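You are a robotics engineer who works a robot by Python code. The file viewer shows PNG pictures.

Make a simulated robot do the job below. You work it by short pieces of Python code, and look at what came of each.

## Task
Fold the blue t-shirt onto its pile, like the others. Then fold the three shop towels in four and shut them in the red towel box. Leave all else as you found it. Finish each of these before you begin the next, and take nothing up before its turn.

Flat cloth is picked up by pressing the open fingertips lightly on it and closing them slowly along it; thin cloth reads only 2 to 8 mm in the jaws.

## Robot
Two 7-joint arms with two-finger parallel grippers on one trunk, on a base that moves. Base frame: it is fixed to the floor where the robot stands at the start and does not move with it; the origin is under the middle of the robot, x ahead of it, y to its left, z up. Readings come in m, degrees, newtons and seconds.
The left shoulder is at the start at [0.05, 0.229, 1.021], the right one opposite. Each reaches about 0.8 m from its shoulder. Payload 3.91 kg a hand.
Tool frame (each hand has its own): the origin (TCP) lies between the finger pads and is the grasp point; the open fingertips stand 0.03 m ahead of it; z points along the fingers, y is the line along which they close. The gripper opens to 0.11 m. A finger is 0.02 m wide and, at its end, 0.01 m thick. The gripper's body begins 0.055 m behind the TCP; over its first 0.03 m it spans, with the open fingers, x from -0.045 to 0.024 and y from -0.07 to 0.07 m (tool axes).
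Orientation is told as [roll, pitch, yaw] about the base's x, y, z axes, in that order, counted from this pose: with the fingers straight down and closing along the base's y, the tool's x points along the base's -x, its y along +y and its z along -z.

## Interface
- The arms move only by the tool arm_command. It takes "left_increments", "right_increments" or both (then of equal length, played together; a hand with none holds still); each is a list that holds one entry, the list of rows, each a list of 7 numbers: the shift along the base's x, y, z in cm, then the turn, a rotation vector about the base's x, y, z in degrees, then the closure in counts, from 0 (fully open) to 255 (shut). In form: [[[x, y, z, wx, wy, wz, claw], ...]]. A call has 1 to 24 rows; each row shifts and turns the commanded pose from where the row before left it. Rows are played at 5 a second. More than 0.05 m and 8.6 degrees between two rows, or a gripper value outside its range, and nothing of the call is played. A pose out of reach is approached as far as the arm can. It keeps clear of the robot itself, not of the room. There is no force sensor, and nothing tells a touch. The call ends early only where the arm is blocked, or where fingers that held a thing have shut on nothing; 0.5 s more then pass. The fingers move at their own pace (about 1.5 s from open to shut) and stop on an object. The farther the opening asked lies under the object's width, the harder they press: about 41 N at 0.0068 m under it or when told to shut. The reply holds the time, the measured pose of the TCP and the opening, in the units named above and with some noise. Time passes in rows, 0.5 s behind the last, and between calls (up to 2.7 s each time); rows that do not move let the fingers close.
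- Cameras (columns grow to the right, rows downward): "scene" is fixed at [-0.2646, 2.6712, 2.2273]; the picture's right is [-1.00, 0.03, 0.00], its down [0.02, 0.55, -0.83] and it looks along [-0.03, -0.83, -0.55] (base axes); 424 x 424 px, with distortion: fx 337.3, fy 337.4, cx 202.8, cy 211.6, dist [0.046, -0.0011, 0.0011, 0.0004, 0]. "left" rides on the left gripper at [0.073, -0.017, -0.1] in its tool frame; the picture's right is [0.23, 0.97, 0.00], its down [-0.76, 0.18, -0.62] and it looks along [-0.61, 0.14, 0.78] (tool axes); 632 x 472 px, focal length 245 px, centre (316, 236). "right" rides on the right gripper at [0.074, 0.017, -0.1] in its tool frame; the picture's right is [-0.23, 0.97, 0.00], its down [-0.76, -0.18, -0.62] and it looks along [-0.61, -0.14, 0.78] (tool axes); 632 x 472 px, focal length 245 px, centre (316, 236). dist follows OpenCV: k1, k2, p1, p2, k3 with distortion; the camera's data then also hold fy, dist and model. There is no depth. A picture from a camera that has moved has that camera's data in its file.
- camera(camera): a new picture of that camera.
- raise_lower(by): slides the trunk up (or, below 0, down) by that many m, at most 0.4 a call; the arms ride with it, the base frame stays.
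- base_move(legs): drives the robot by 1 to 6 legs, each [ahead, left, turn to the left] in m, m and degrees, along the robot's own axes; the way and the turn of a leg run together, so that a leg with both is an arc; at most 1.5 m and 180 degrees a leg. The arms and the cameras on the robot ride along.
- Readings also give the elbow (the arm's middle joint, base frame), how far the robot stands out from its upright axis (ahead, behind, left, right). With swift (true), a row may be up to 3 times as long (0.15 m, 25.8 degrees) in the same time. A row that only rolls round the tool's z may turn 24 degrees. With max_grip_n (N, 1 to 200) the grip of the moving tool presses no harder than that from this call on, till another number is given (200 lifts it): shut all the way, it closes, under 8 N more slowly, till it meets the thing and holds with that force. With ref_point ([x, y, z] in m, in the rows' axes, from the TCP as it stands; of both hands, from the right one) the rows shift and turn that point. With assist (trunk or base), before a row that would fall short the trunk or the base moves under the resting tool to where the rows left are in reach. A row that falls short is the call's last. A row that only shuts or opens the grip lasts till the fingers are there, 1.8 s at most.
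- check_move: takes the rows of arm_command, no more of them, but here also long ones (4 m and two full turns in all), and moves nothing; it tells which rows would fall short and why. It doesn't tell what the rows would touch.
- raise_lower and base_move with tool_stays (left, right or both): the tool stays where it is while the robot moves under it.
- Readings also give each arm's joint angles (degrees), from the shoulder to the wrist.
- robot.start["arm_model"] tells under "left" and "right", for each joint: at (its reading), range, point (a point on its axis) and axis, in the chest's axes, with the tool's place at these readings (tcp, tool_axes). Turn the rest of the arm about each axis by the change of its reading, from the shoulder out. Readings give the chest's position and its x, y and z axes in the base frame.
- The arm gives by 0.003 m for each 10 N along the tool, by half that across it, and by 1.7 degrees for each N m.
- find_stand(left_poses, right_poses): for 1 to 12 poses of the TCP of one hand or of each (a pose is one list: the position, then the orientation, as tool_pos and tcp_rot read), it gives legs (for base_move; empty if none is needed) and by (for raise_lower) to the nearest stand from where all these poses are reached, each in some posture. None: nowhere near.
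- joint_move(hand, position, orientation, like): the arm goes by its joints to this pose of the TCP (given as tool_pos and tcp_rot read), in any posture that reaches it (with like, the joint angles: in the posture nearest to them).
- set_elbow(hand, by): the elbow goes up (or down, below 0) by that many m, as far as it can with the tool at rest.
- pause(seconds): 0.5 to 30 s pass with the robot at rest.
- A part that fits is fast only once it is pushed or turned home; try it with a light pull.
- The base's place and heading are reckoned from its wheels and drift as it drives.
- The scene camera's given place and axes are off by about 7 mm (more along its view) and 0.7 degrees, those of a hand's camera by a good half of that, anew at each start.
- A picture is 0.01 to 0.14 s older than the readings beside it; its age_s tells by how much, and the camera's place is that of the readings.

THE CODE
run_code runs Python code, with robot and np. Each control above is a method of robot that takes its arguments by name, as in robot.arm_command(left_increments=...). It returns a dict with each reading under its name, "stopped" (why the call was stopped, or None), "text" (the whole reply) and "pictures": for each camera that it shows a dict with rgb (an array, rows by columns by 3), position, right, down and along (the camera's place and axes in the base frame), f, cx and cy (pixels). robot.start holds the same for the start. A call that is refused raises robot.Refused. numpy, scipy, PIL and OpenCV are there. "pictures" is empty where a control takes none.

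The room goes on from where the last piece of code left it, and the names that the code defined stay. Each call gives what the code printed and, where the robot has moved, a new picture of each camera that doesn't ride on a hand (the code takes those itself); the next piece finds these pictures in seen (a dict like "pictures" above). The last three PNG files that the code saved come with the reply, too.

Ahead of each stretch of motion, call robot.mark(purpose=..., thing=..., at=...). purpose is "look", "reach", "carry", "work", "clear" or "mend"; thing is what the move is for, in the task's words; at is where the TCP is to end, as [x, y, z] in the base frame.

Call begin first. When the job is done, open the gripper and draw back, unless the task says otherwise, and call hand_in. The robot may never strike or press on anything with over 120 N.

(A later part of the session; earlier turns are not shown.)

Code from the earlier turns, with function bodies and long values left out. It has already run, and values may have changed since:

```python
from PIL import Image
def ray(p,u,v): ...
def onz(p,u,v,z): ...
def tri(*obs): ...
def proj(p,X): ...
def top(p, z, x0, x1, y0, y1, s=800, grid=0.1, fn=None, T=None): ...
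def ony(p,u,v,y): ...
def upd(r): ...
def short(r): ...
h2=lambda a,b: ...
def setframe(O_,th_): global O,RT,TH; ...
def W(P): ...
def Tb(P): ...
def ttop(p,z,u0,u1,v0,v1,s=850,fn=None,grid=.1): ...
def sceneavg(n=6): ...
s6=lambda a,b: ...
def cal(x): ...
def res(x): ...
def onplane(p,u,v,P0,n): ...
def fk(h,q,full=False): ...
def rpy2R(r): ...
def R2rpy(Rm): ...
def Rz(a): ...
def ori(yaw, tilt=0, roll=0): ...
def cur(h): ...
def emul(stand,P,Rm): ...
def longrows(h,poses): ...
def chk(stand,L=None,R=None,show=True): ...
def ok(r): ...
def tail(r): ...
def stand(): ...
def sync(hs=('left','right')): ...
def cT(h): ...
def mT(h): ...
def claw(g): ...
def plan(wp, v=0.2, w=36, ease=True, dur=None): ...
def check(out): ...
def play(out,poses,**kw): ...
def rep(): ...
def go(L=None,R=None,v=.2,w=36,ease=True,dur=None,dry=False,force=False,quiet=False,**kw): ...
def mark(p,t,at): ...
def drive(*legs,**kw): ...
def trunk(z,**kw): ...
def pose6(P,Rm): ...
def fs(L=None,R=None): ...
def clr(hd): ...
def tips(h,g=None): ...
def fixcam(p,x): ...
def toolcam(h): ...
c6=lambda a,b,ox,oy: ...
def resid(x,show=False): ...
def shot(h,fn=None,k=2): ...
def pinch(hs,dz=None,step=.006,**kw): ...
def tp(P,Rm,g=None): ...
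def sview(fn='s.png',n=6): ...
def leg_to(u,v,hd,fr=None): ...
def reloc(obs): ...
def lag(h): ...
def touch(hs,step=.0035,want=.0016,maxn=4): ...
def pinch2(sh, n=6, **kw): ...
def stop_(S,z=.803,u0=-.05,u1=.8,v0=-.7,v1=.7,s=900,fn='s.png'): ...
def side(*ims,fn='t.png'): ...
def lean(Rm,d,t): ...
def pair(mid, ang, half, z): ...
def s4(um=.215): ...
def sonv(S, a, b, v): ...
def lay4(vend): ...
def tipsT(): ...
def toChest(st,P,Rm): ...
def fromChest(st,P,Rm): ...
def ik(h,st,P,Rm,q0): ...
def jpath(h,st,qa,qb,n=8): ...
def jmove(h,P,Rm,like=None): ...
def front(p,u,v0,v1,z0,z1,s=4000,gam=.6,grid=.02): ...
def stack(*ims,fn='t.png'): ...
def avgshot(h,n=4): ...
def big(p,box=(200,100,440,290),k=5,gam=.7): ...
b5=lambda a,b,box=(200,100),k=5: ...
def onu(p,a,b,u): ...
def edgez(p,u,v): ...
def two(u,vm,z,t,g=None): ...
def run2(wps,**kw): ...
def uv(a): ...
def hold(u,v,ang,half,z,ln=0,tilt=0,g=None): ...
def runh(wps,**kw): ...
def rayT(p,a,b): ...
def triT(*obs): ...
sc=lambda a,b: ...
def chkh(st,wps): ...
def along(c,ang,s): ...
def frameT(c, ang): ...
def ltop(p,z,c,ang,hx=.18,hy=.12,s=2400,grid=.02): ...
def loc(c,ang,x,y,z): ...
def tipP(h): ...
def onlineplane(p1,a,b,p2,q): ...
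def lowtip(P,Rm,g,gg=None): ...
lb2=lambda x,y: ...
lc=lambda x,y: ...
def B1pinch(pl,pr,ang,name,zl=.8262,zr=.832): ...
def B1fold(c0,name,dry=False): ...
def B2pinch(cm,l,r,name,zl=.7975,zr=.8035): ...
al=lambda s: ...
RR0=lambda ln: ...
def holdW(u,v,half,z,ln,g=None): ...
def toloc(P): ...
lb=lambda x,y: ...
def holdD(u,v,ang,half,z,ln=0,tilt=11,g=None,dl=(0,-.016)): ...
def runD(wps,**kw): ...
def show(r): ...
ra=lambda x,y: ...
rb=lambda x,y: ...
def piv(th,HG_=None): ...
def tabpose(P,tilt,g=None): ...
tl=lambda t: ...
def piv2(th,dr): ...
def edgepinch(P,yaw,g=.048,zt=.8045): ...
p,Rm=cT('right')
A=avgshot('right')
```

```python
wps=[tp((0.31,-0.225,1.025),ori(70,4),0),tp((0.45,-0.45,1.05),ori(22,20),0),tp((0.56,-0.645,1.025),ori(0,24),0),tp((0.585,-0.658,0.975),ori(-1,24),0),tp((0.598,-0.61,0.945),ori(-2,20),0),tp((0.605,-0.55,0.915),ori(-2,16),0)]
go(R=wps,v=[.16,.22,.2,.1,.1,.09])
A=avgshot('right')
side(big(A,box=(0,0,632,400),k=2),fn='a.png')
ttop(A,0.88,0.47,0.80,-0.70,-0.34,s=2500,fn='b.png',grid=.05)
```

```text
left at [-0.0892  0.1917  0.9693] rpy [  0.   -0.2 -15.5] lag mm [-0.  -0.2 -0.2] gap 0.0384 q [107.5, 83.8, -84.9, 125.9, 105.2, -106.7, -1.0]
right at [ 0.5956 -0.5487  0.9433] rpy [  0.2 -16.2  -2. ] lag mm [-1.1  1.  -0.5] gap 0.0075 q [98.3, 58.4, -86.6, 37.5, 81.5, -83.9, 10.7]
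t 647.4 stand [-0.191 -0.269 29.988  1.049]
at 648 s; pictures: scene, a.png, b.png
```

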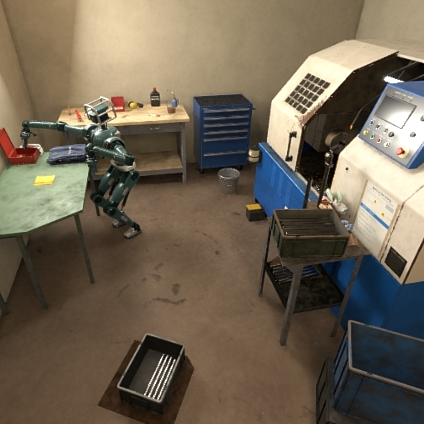

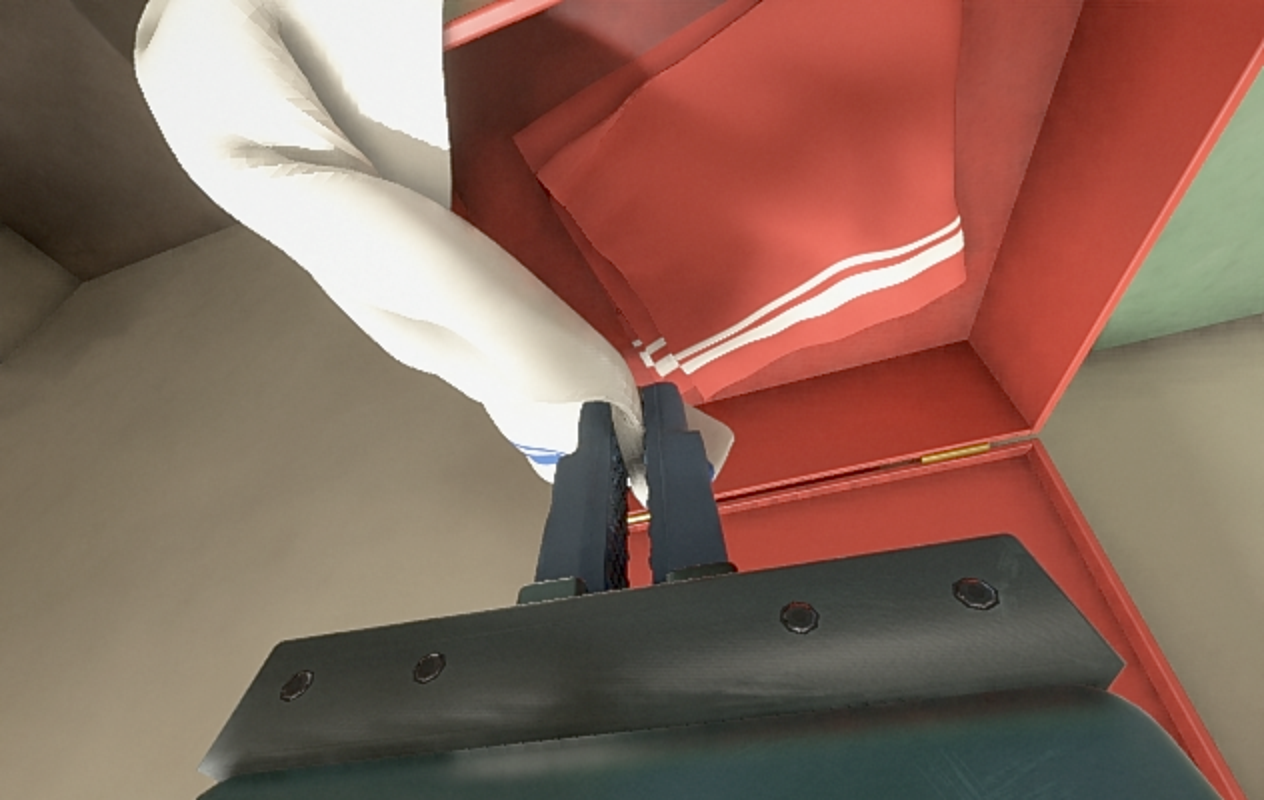

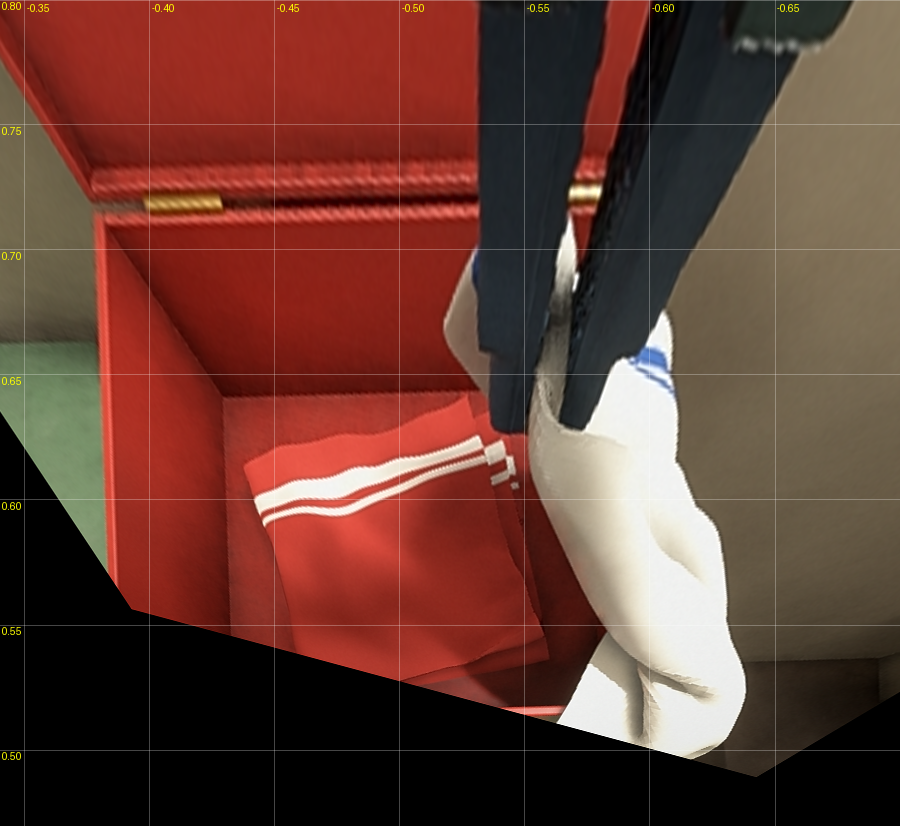

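```python
s=sceneavg(10)
Image.fromarray(s['rgb']).crop((0,115,70,185)).resize((1050,1050),Image.BICUBIC).save('s.png')
side(big(A,box=(40,0,420,280),k=4,gam=1.6),fn='a.png')
B=avgshot('left');side(big(B,box=(0,0,632,472),k=2),fn='b.png')
```

```text
at 648 s; pictures: s.png, a.png, b.png
```

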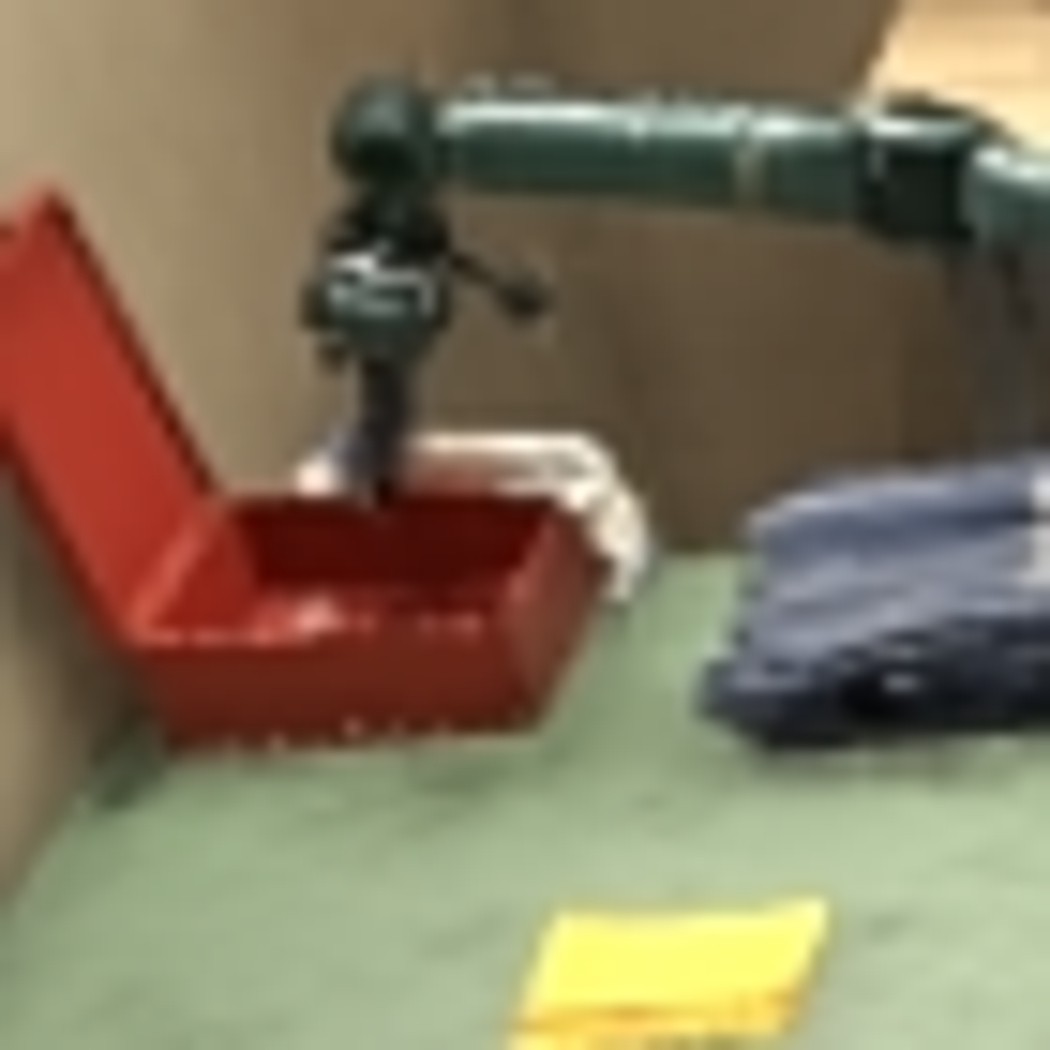

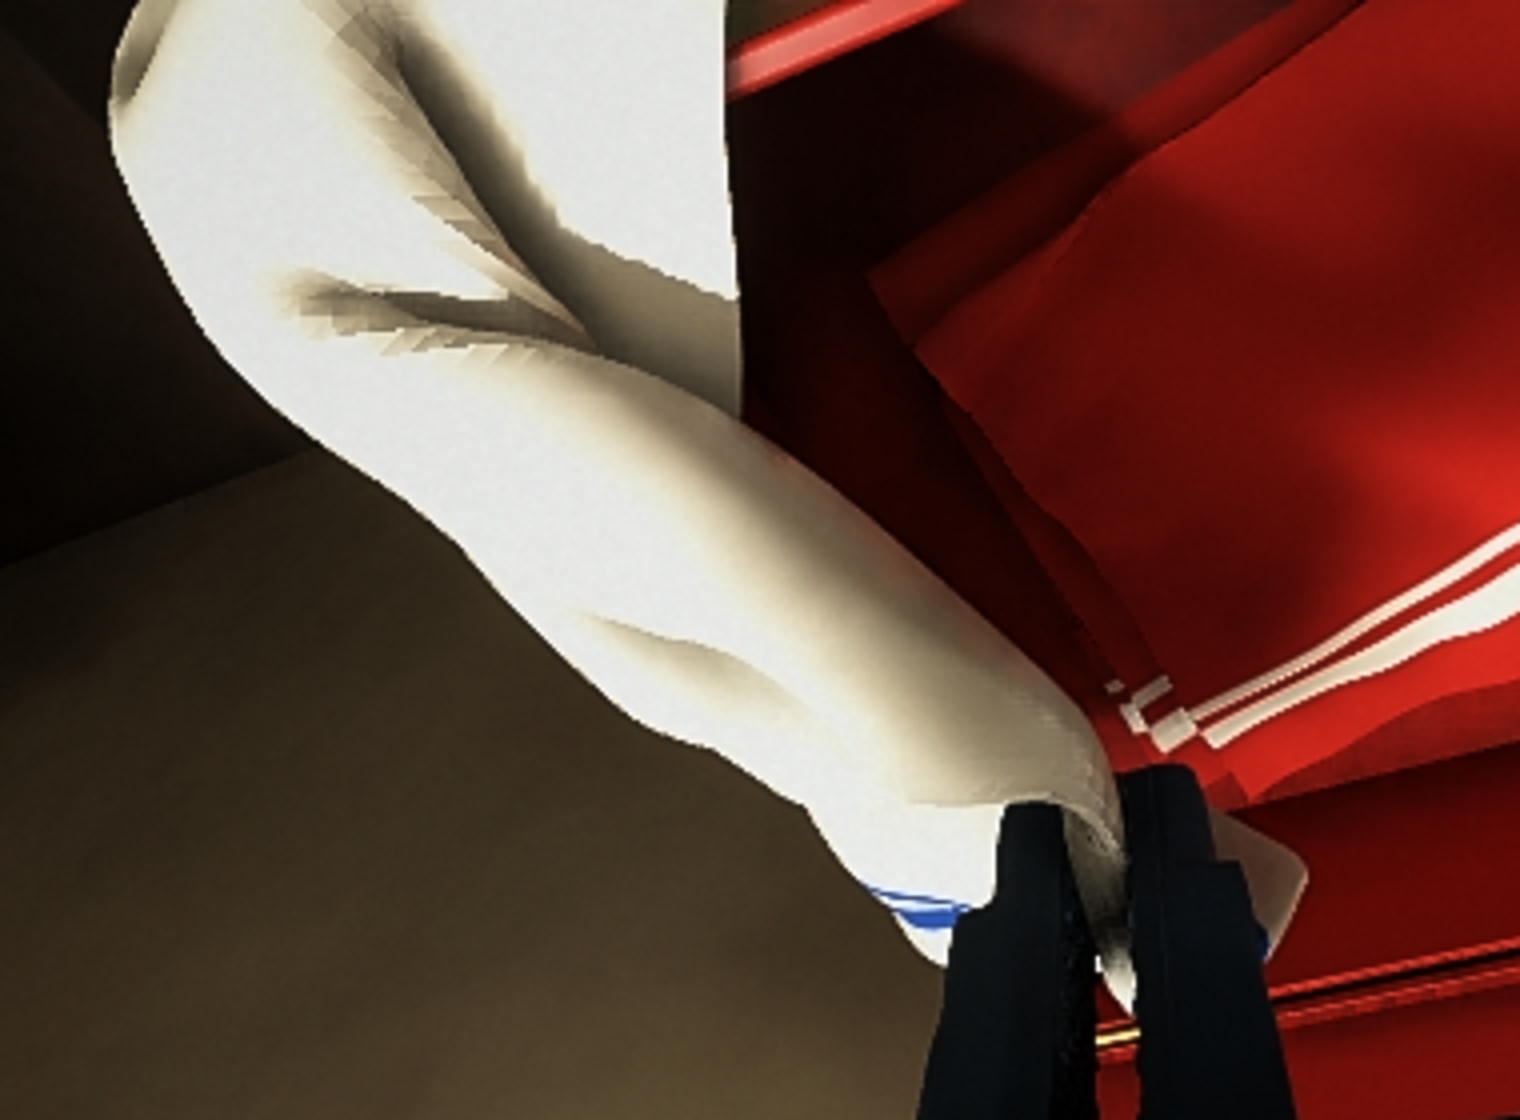

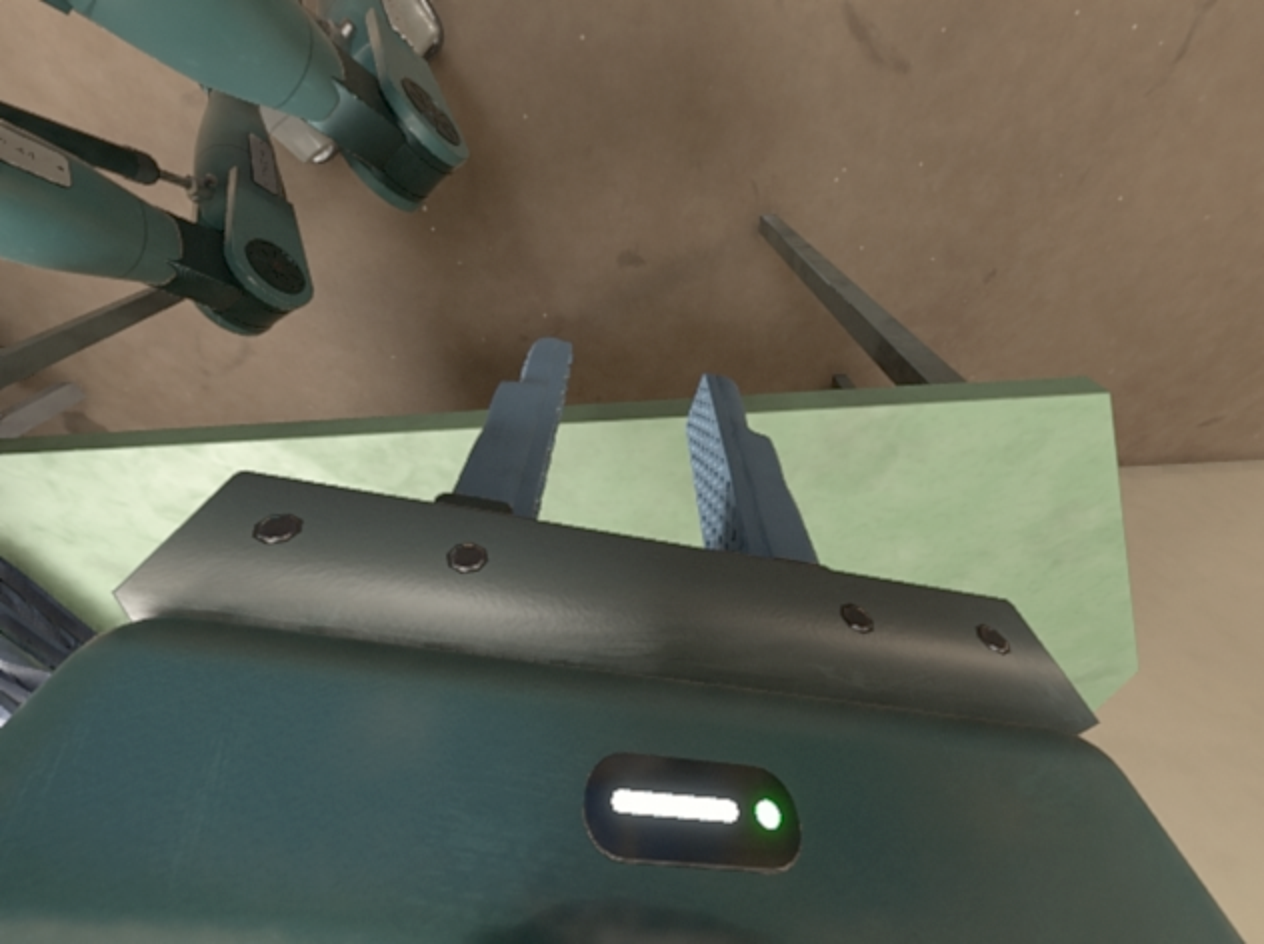

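```python
import linecache
ks=sorted([k for k in linecache.cache if k.startswith('code')],key=lambda k:int(k[4:]))
print(len(ks),ks[-3:])
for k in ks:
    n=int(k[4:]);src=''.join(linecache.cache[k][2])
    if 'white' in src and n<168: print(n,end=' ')
print()
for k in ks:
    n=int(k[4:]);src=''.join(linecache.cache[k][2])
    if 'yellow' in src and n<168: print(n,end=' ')
print()
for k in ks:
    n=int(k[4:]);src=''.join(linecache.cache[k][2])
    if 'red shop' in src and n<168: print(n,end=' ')
```

```text
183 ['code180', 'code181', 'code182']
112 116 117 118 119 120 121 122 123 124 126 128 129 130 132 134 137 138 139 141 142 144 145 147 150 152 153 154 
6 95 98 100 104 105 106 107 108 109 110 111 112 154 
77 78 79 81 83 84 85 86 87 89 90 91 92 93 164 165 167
at 648 s; pictures: none, as the robot has not moved
```

```python
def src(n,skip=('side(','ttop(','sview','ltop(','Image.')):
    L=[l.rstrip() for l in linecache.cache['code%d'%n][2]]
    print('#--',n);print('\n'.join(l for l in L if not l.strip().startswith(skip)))
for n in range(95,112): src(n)
```

```text
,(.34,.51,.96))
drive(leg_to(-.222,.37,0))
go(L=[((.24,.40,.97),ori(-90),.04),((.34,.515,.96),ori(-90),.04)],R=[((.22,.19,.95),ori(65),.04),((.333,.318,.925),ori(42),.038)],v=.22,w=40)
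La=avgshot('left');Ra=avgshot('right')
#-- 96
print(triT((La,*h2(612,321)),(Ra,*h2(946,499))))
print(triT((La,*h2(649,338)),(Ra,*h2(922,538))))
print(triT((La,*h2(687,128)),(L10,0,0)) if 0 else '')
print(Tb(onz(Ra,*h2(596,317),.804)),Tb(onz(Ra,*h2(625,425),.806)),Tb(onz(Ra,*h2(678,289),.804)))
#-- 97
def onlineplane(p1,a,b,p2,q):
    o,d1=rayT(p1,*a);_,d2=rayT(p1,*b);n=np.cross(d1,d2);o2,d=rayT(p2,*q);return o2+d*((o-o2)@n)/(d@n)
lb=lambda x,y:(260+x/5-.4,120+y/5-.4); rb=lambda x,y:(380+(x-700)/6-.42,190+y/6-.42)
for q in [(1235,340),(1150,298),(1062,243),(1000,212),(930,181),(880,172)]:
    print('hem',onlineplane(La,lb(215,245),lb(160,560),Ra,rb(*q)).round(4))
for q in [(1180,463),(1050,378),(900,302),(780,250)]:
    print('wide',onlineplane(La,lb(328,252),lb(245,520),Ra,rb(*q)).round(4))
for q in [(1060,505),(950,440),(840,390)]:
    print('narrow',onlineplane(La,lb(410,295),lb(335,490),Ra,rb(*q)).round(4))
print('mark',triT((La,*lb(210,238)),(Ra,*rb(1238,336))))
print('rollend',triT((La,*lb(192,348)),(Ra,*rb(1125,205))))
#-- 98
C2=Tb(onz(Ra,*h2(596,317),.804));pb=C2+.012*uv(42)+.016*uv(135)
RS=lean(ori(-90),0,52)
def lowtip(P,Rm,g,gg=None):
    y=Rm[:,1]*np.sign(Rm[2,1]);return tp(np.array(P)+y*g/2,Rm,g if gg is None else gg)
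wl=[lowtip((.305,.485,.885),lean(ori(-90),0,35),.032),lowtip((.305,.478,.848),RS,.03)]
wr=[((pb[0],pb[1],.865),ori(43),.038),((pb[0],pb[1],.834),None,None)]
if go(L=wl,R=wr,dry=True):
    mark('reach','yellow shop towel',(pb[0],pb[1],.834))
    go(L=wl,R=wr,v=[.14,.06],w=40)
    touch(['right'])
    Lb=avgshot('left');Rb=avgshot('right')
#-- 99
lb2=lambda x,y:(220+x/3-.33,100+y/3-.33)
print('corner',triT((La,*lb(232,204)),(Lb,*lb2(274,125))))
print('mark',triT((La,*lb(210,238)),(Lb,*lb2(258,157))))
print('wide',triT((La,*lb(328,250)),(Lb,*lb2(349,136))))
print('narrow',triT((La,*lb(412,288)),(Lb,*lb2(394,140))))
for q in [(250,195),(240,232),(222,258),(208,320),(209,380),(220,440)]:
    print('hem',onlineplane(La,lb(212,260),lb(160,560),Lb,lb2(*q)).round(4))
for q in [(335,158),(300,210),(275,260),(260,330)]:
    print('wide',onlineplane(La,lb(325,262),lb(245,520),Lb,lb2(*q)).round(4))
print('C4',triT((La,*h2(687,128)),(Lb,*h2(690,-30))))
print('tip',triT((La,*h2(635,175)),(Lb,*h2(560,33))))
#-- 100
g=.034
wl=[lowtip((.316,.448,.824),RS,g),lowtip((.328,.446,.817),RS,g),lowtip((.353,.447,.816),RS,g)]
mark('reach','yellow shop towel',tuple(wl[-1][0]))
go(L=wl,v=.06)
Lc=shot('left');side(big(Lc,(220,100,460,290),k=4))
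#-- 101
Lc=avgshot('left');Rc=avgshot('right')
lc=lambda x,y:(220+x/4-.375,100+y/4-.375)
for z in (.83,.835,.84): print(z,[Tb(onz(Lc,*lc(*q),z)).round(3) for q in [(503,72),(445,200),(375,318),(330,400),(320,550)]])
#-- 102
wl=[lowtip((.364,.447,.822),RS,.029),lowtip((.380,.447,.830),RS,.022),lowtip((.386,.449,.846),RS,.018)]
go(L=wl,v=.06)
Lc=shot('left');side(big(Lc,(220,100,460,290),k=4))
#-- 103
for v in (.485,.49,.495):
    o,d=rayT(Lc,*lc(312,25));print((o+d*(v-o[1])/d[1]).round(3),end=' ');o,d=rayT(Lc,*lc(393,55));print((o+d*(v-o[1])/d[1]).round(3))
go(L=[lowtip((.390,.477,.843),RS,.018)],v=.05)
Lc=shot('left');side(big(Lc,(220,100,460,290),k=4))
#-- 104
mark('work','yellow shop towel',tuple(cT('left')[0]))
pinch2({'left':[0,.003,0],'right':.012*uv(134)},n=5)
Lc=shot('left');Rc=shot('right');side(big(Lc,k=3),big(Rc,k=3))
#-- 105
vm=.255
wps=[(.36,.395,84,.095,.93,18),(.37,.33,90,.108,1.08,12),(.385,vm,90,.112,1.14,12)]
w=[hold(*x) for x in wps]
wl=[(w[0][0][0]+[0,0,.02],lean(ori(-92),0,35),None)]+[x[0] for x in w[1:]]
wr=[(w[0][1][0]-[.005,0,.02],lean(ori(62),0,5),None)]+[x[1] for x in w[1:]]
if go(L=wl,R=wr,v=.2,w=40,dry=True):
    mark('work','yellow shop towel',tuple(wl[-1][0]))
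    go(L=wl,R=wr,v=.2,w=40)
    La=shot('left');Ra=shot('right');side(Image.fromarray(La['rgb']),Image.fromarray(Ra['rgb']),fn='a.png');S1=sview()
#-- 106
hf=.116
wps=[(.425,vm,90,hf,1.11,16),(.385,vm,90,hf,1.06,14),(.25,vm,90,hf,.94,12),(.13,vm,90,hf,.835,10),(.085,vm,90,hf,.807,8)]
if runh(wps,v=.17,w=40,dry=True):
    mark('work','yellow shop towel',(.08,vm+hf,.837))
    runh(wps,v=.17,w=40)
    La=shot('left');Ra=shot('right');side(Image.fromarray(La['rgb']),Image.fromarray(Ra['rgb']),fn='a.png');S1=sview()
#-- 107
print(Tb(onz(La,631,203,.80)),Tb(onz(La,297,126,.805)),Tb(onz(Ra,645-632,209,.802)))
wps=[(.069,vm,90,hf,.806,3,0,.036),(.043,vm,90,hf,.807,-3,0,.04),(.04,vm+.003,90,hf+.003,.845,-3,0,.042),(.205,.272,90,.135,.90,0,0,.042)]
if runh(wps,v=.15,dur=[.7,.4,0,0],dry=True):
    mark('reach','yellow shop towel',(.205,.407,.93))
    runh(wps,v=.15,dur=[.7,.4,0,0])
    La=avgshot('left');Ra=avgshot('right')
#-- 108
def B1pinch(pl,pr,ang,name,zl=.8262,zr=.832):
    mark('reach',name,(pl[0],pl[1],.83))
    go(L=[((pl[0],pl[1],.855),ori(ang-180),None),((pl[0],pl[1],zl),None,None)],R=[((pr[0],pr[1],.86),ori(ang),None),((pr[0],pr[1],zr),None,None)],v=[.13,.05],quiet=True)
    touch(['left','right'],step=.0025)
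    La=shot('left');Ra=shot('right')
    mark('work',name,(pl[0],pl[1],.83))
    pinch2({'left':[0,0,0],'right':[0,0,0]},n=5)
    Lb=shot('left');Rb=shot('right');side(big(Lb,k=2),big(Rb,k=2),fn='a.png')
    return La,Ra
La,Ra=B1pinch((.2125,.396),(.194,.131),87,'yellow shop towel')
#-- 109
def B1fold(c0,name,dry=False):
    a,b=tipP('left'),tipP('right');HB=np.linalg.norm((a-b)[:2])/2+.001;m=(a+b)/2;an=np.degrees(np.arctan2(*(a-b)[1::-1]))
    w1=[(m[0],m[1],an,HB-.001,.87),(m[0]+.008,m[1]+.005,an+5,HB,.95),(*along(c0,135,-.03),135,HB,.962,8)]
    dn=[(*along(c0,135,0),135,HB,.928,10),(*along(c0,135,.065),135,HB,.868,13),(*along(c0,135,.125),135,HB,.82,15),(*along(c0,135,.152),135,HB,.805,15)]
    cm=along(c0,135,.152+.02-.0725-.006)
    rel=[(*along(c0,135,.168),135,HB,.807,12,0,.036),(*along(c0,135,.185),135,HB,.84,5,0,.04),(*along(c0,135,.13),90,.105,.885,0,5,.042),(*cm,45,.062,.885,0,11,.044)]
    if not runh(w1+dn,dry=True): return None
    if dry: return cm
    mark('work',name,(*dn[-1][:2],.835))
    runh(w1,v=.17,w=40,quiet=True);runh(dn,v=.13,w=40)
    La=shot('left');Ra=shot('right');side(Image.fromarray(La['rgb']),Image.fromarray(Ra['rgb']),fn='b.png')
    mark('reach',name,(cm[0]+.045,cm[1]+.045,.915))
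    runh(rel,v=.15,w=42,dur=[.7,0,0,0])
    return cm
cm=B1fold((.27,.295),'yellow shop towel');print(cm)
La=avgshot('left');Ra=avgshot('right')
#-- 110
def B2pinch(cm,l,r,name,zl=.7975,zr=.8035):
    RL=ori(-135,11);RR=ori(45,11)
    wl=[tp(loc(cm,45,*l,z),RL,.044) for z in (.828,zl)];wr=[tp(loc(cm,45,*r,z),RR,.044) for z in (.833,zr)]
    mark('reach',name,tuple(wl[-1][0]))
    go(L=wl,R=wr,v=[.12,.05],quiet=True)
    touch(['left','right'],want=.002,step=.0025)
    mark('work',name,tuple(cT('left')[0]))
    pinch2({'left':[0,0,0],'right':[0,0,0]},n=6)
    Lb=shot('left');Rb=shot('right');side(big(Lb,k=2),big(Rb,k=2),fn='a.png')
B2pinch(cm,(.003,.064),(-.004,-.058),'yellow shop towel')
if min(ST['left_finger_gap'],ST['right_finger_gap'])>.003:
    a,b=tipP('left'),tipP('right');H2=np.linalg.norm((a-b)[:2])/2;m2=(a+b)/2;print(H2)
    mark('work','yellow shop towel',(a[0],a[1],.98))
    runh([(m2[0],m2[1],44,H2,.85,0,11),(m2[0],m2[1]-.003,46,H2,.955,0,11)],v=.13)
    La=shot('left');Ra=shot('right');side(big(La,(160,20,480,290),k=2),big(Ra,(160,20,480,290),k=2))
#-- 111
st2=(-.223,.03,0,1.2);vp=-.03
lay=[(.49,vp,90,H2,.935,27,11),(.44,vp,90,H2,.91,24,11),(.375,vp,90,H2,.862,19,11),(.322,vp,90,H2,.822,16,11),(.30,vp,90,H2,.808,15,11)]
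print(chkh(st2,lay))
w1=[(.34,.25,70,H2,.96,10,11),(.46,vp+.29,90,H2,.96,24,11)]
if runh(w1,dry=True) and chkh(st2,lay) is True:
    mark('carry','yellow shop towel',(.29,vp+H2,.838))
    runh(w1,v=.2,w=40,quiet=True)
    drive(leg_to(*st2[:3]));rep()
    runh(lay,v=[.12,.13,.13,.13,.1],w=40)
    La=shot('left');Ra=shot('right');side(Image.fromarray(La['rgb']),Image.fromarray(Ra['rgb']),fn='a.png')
at 648 s; pictures: none, as the robot has not moved
```

```python
mark('mend','white shop towel',(0.40,-0.36,1.2))
wps=[tp((0.575,-0.565,1.0),ori(-2,18),0),tp((0.535,-0.56,1.10),ori(0,22),0),tp((0.49,-0.51,1.175),ori(5,24),0),tp((0.38,-0.30,1.18),ori(25,15),0)]
go(R=wps,v=[.12,.15,.16,.18])
A=avgshot('right')
side(big(A,box=(0,0,632,400),k=2,gam=1.2),fn='a.png')
S1=sview()
```

```text
left at [-0.0891  0.1917  0.9698] rpy [  0.   -0.2 -15.5] lag mm [ 0.1 -0.2  0.3] gap 0.0384 q [107.5, 83.7, -84.9, 125.9, 105.2, -106.7, -1.0]
right at [ 0.3719 -0.3021  1.2089] rpy [  0. -15.  25.] lag mm [-1.   1.2 -0.1] gap 0.0078 q [140.1, 44.3, -102.5, 73.9, 109.6, -109.4, 34.8]
t 651.8 stand [-0.191 -0.269 29.988  1.049]
at 656 s; pictures: scene, a.png, s.png
```

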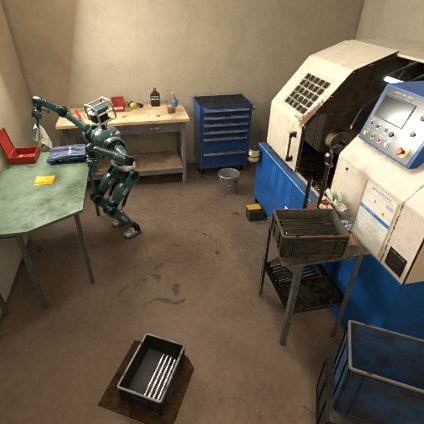

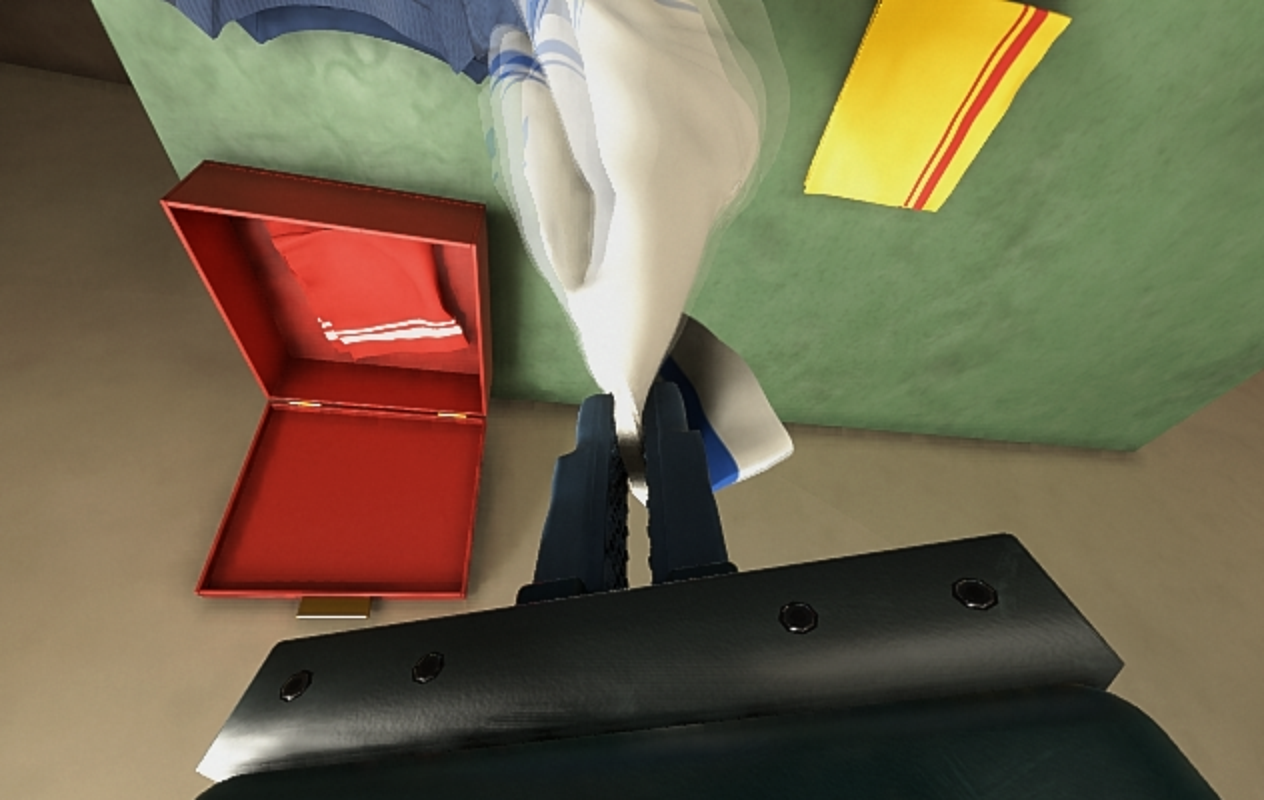

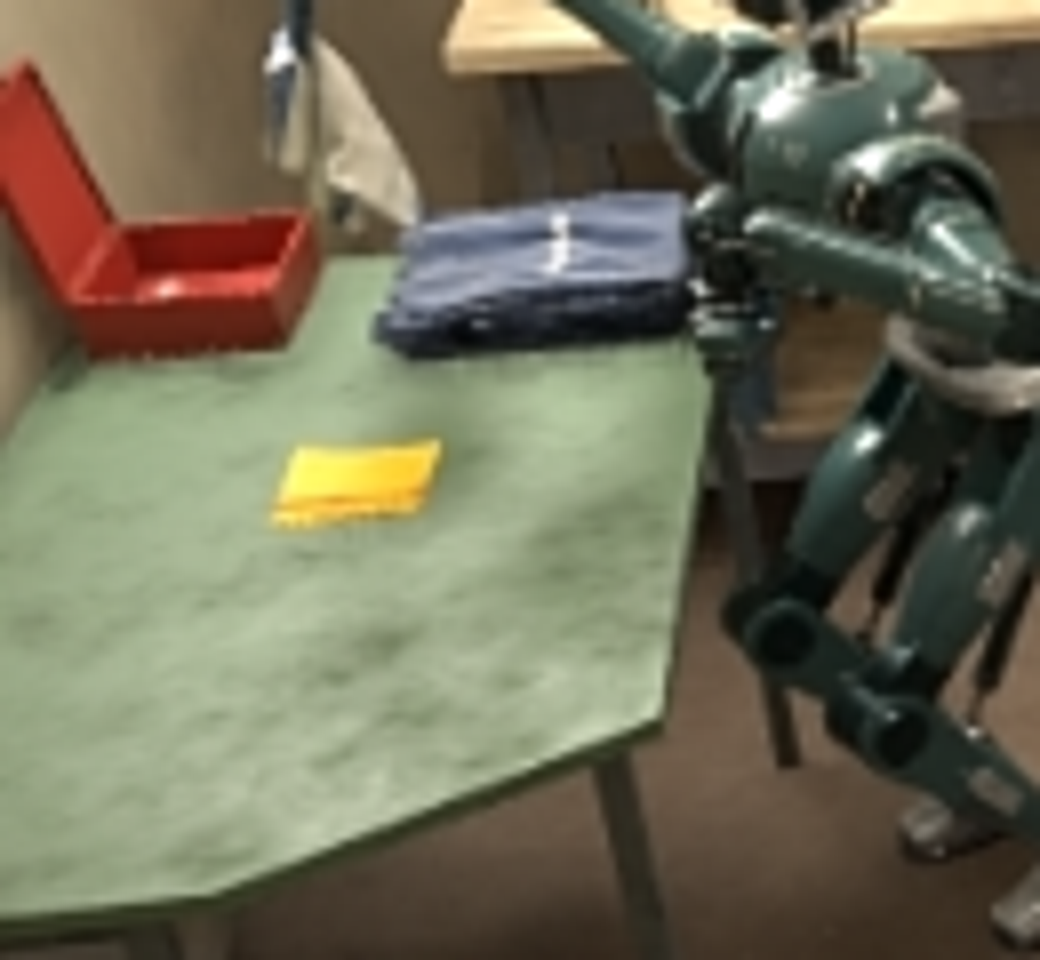

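```python
rep()
mark('mend','white shop towel',(0.25,-0.03,1.21))
trunk(1.2,tool_stays='right')
drive(leg_to(-.222,.27,0))
rep()
A=avgshot('right');B=avgshot('left')
side(big(A,box=(100,0,532,400),k=2,gam=1.1),big(B,box=(0,0,432,400),k=2,gam=1.1),fn='a.png')
S1=sview()
```

```text
left at [-0.0891  0.1917  0.9698] rpy [  0.   -0.2 -15.5] lag mm [ 0.1 -0.2  0.3] gap 0.0384 q [107.5, 83.7, -84.9, 125.9, 105.2, -106.7, -1.0]
right at [ 0.3719 -0.3021  1.2089] rpy [  0. -15.  25.] lag mm [-1.   1.2 -0.1] gap 0.0078 q [140.1, 44.3, -102.5, 73.9, 109.6, -109.4, 34.8]
t 651.8 stand [-0.191 -0.269 29.988  1.049]
stand [-0.219  0.269 -0.641  1.199]
left at [0.1038 0.6139 1.1198] rpy [  0.   -0.2 -46.1] lag mm [0. 0. 0.] gap 0.0384 q [108.2, 83.7, -85.5, 125.8, 105.3, -106.8, -1.0]
right at [ 0.2493 -0.0464  1.2084] rpy [  0.2 -14.9  -5.7] lag mm [0. 0. 0.] gap 0.0075 q [131.0, 57.9, -108.0, 99.0, 103.3, -93.0, 44.1]
t 663.9 stand [-0.219  0.269 -0.641  1.199]
at 666 s; pictures: scene, a.png, s.png
```

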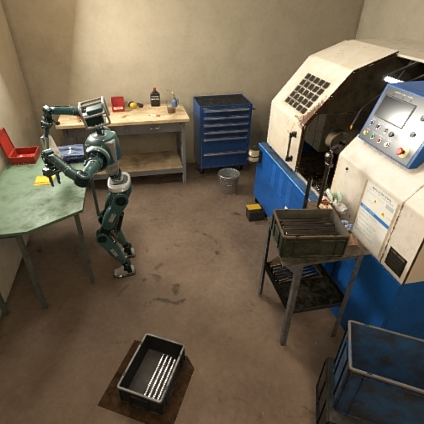

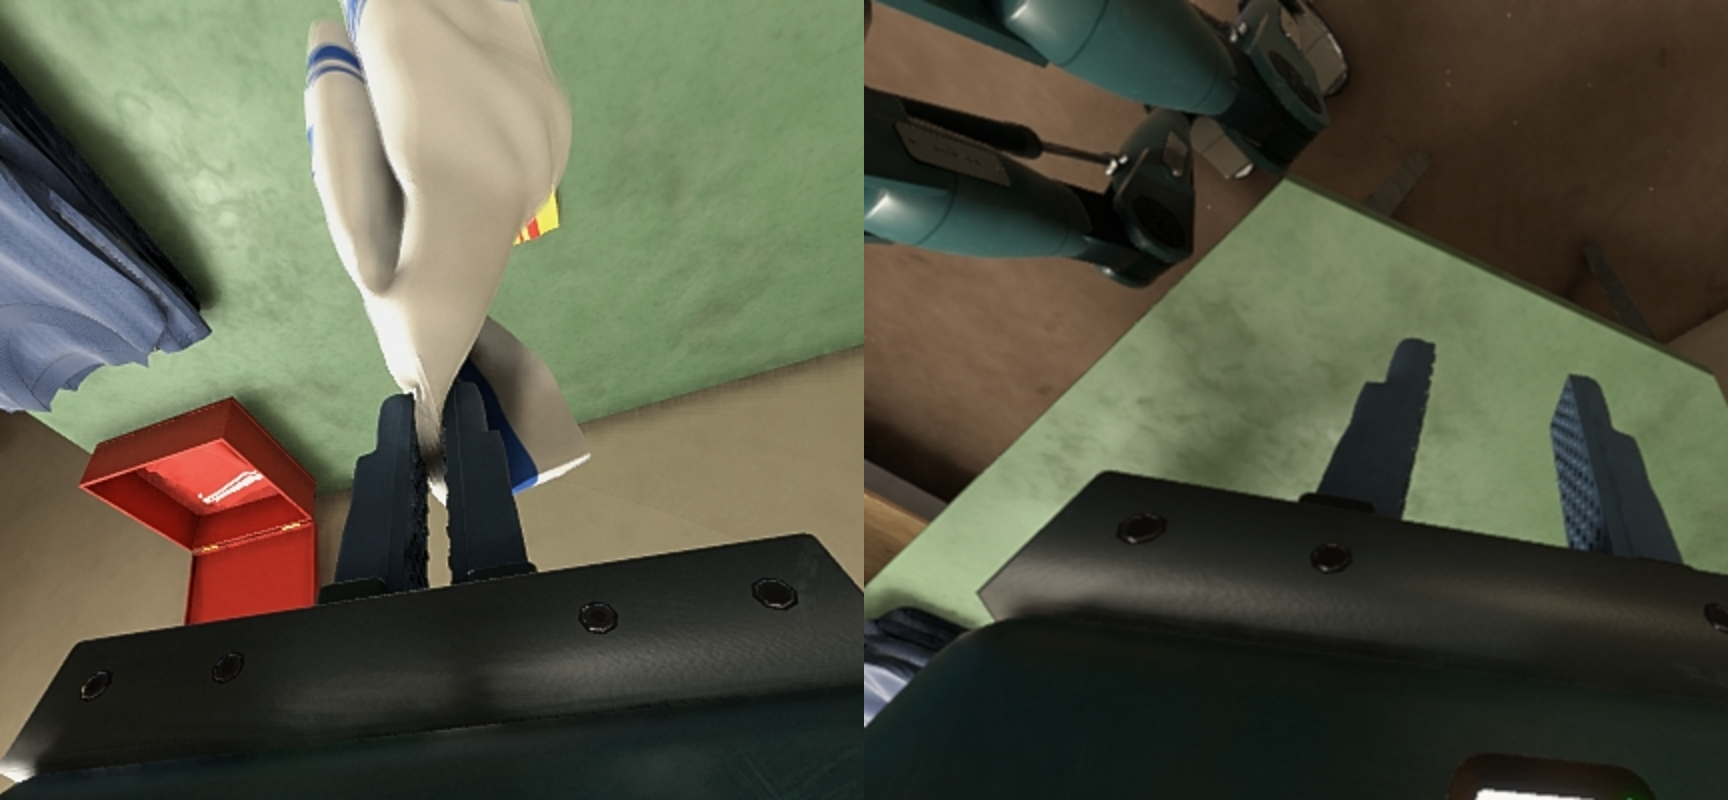

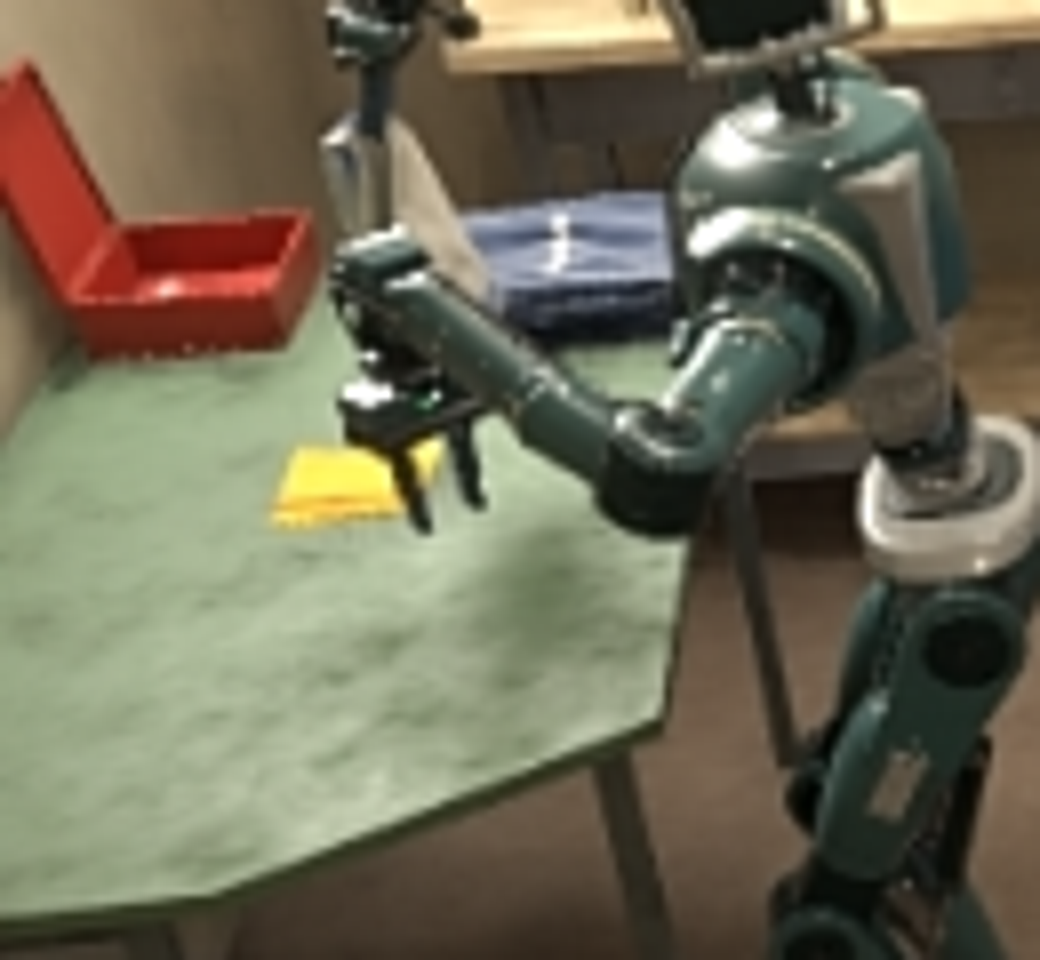

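```python
mark('mend','white shop towel',(0.22,0.22,1.16))
go(L=[tp((0.27,0.44,1.0),ori(-98,32),.04)],R=[tp((0.22,0.22,1.13),ori(0,5),0)],v=.17,w=36)
robot.pause(seconds=1.0) if 0 else None
A=avgshot('right');B=avgshot('left')
A=avgshot('right');B=avgshot('left')
side(big(A,box=(160,0,480,300),k=3,gam=1.0),big(B,box=(160,100,480,400),k=3,gam=1.0),fn='a.png')
side(big(B,box=(0,0,632,472),k=2,gam=.9),fn='b.png')
S1=sview()
```

```text
left at [0.2717 0.4561 1.0256] rpy [  0.3 -32.  -98.3] lag mm [-0.5  0.4  0.2] gap 0.0384 q [86.5, 52.7, -87.5, 91.2, 116.1, -73.8, -63.3]
right at [0.2166 0.2198 1.1592] rpy [ 0.2 -5.  -0.1] lag mm [-0.8 -0.2 -0.7] gap 0.0075 q [122.2, 21.1, -102.9, 95.8, 115.0, -85.1, 70.3]
t 668.2 stand [-0.219  0.269 -0.641  1.2  ]
at 671 s; pictures: scene, a.png, b.png, s.png
```

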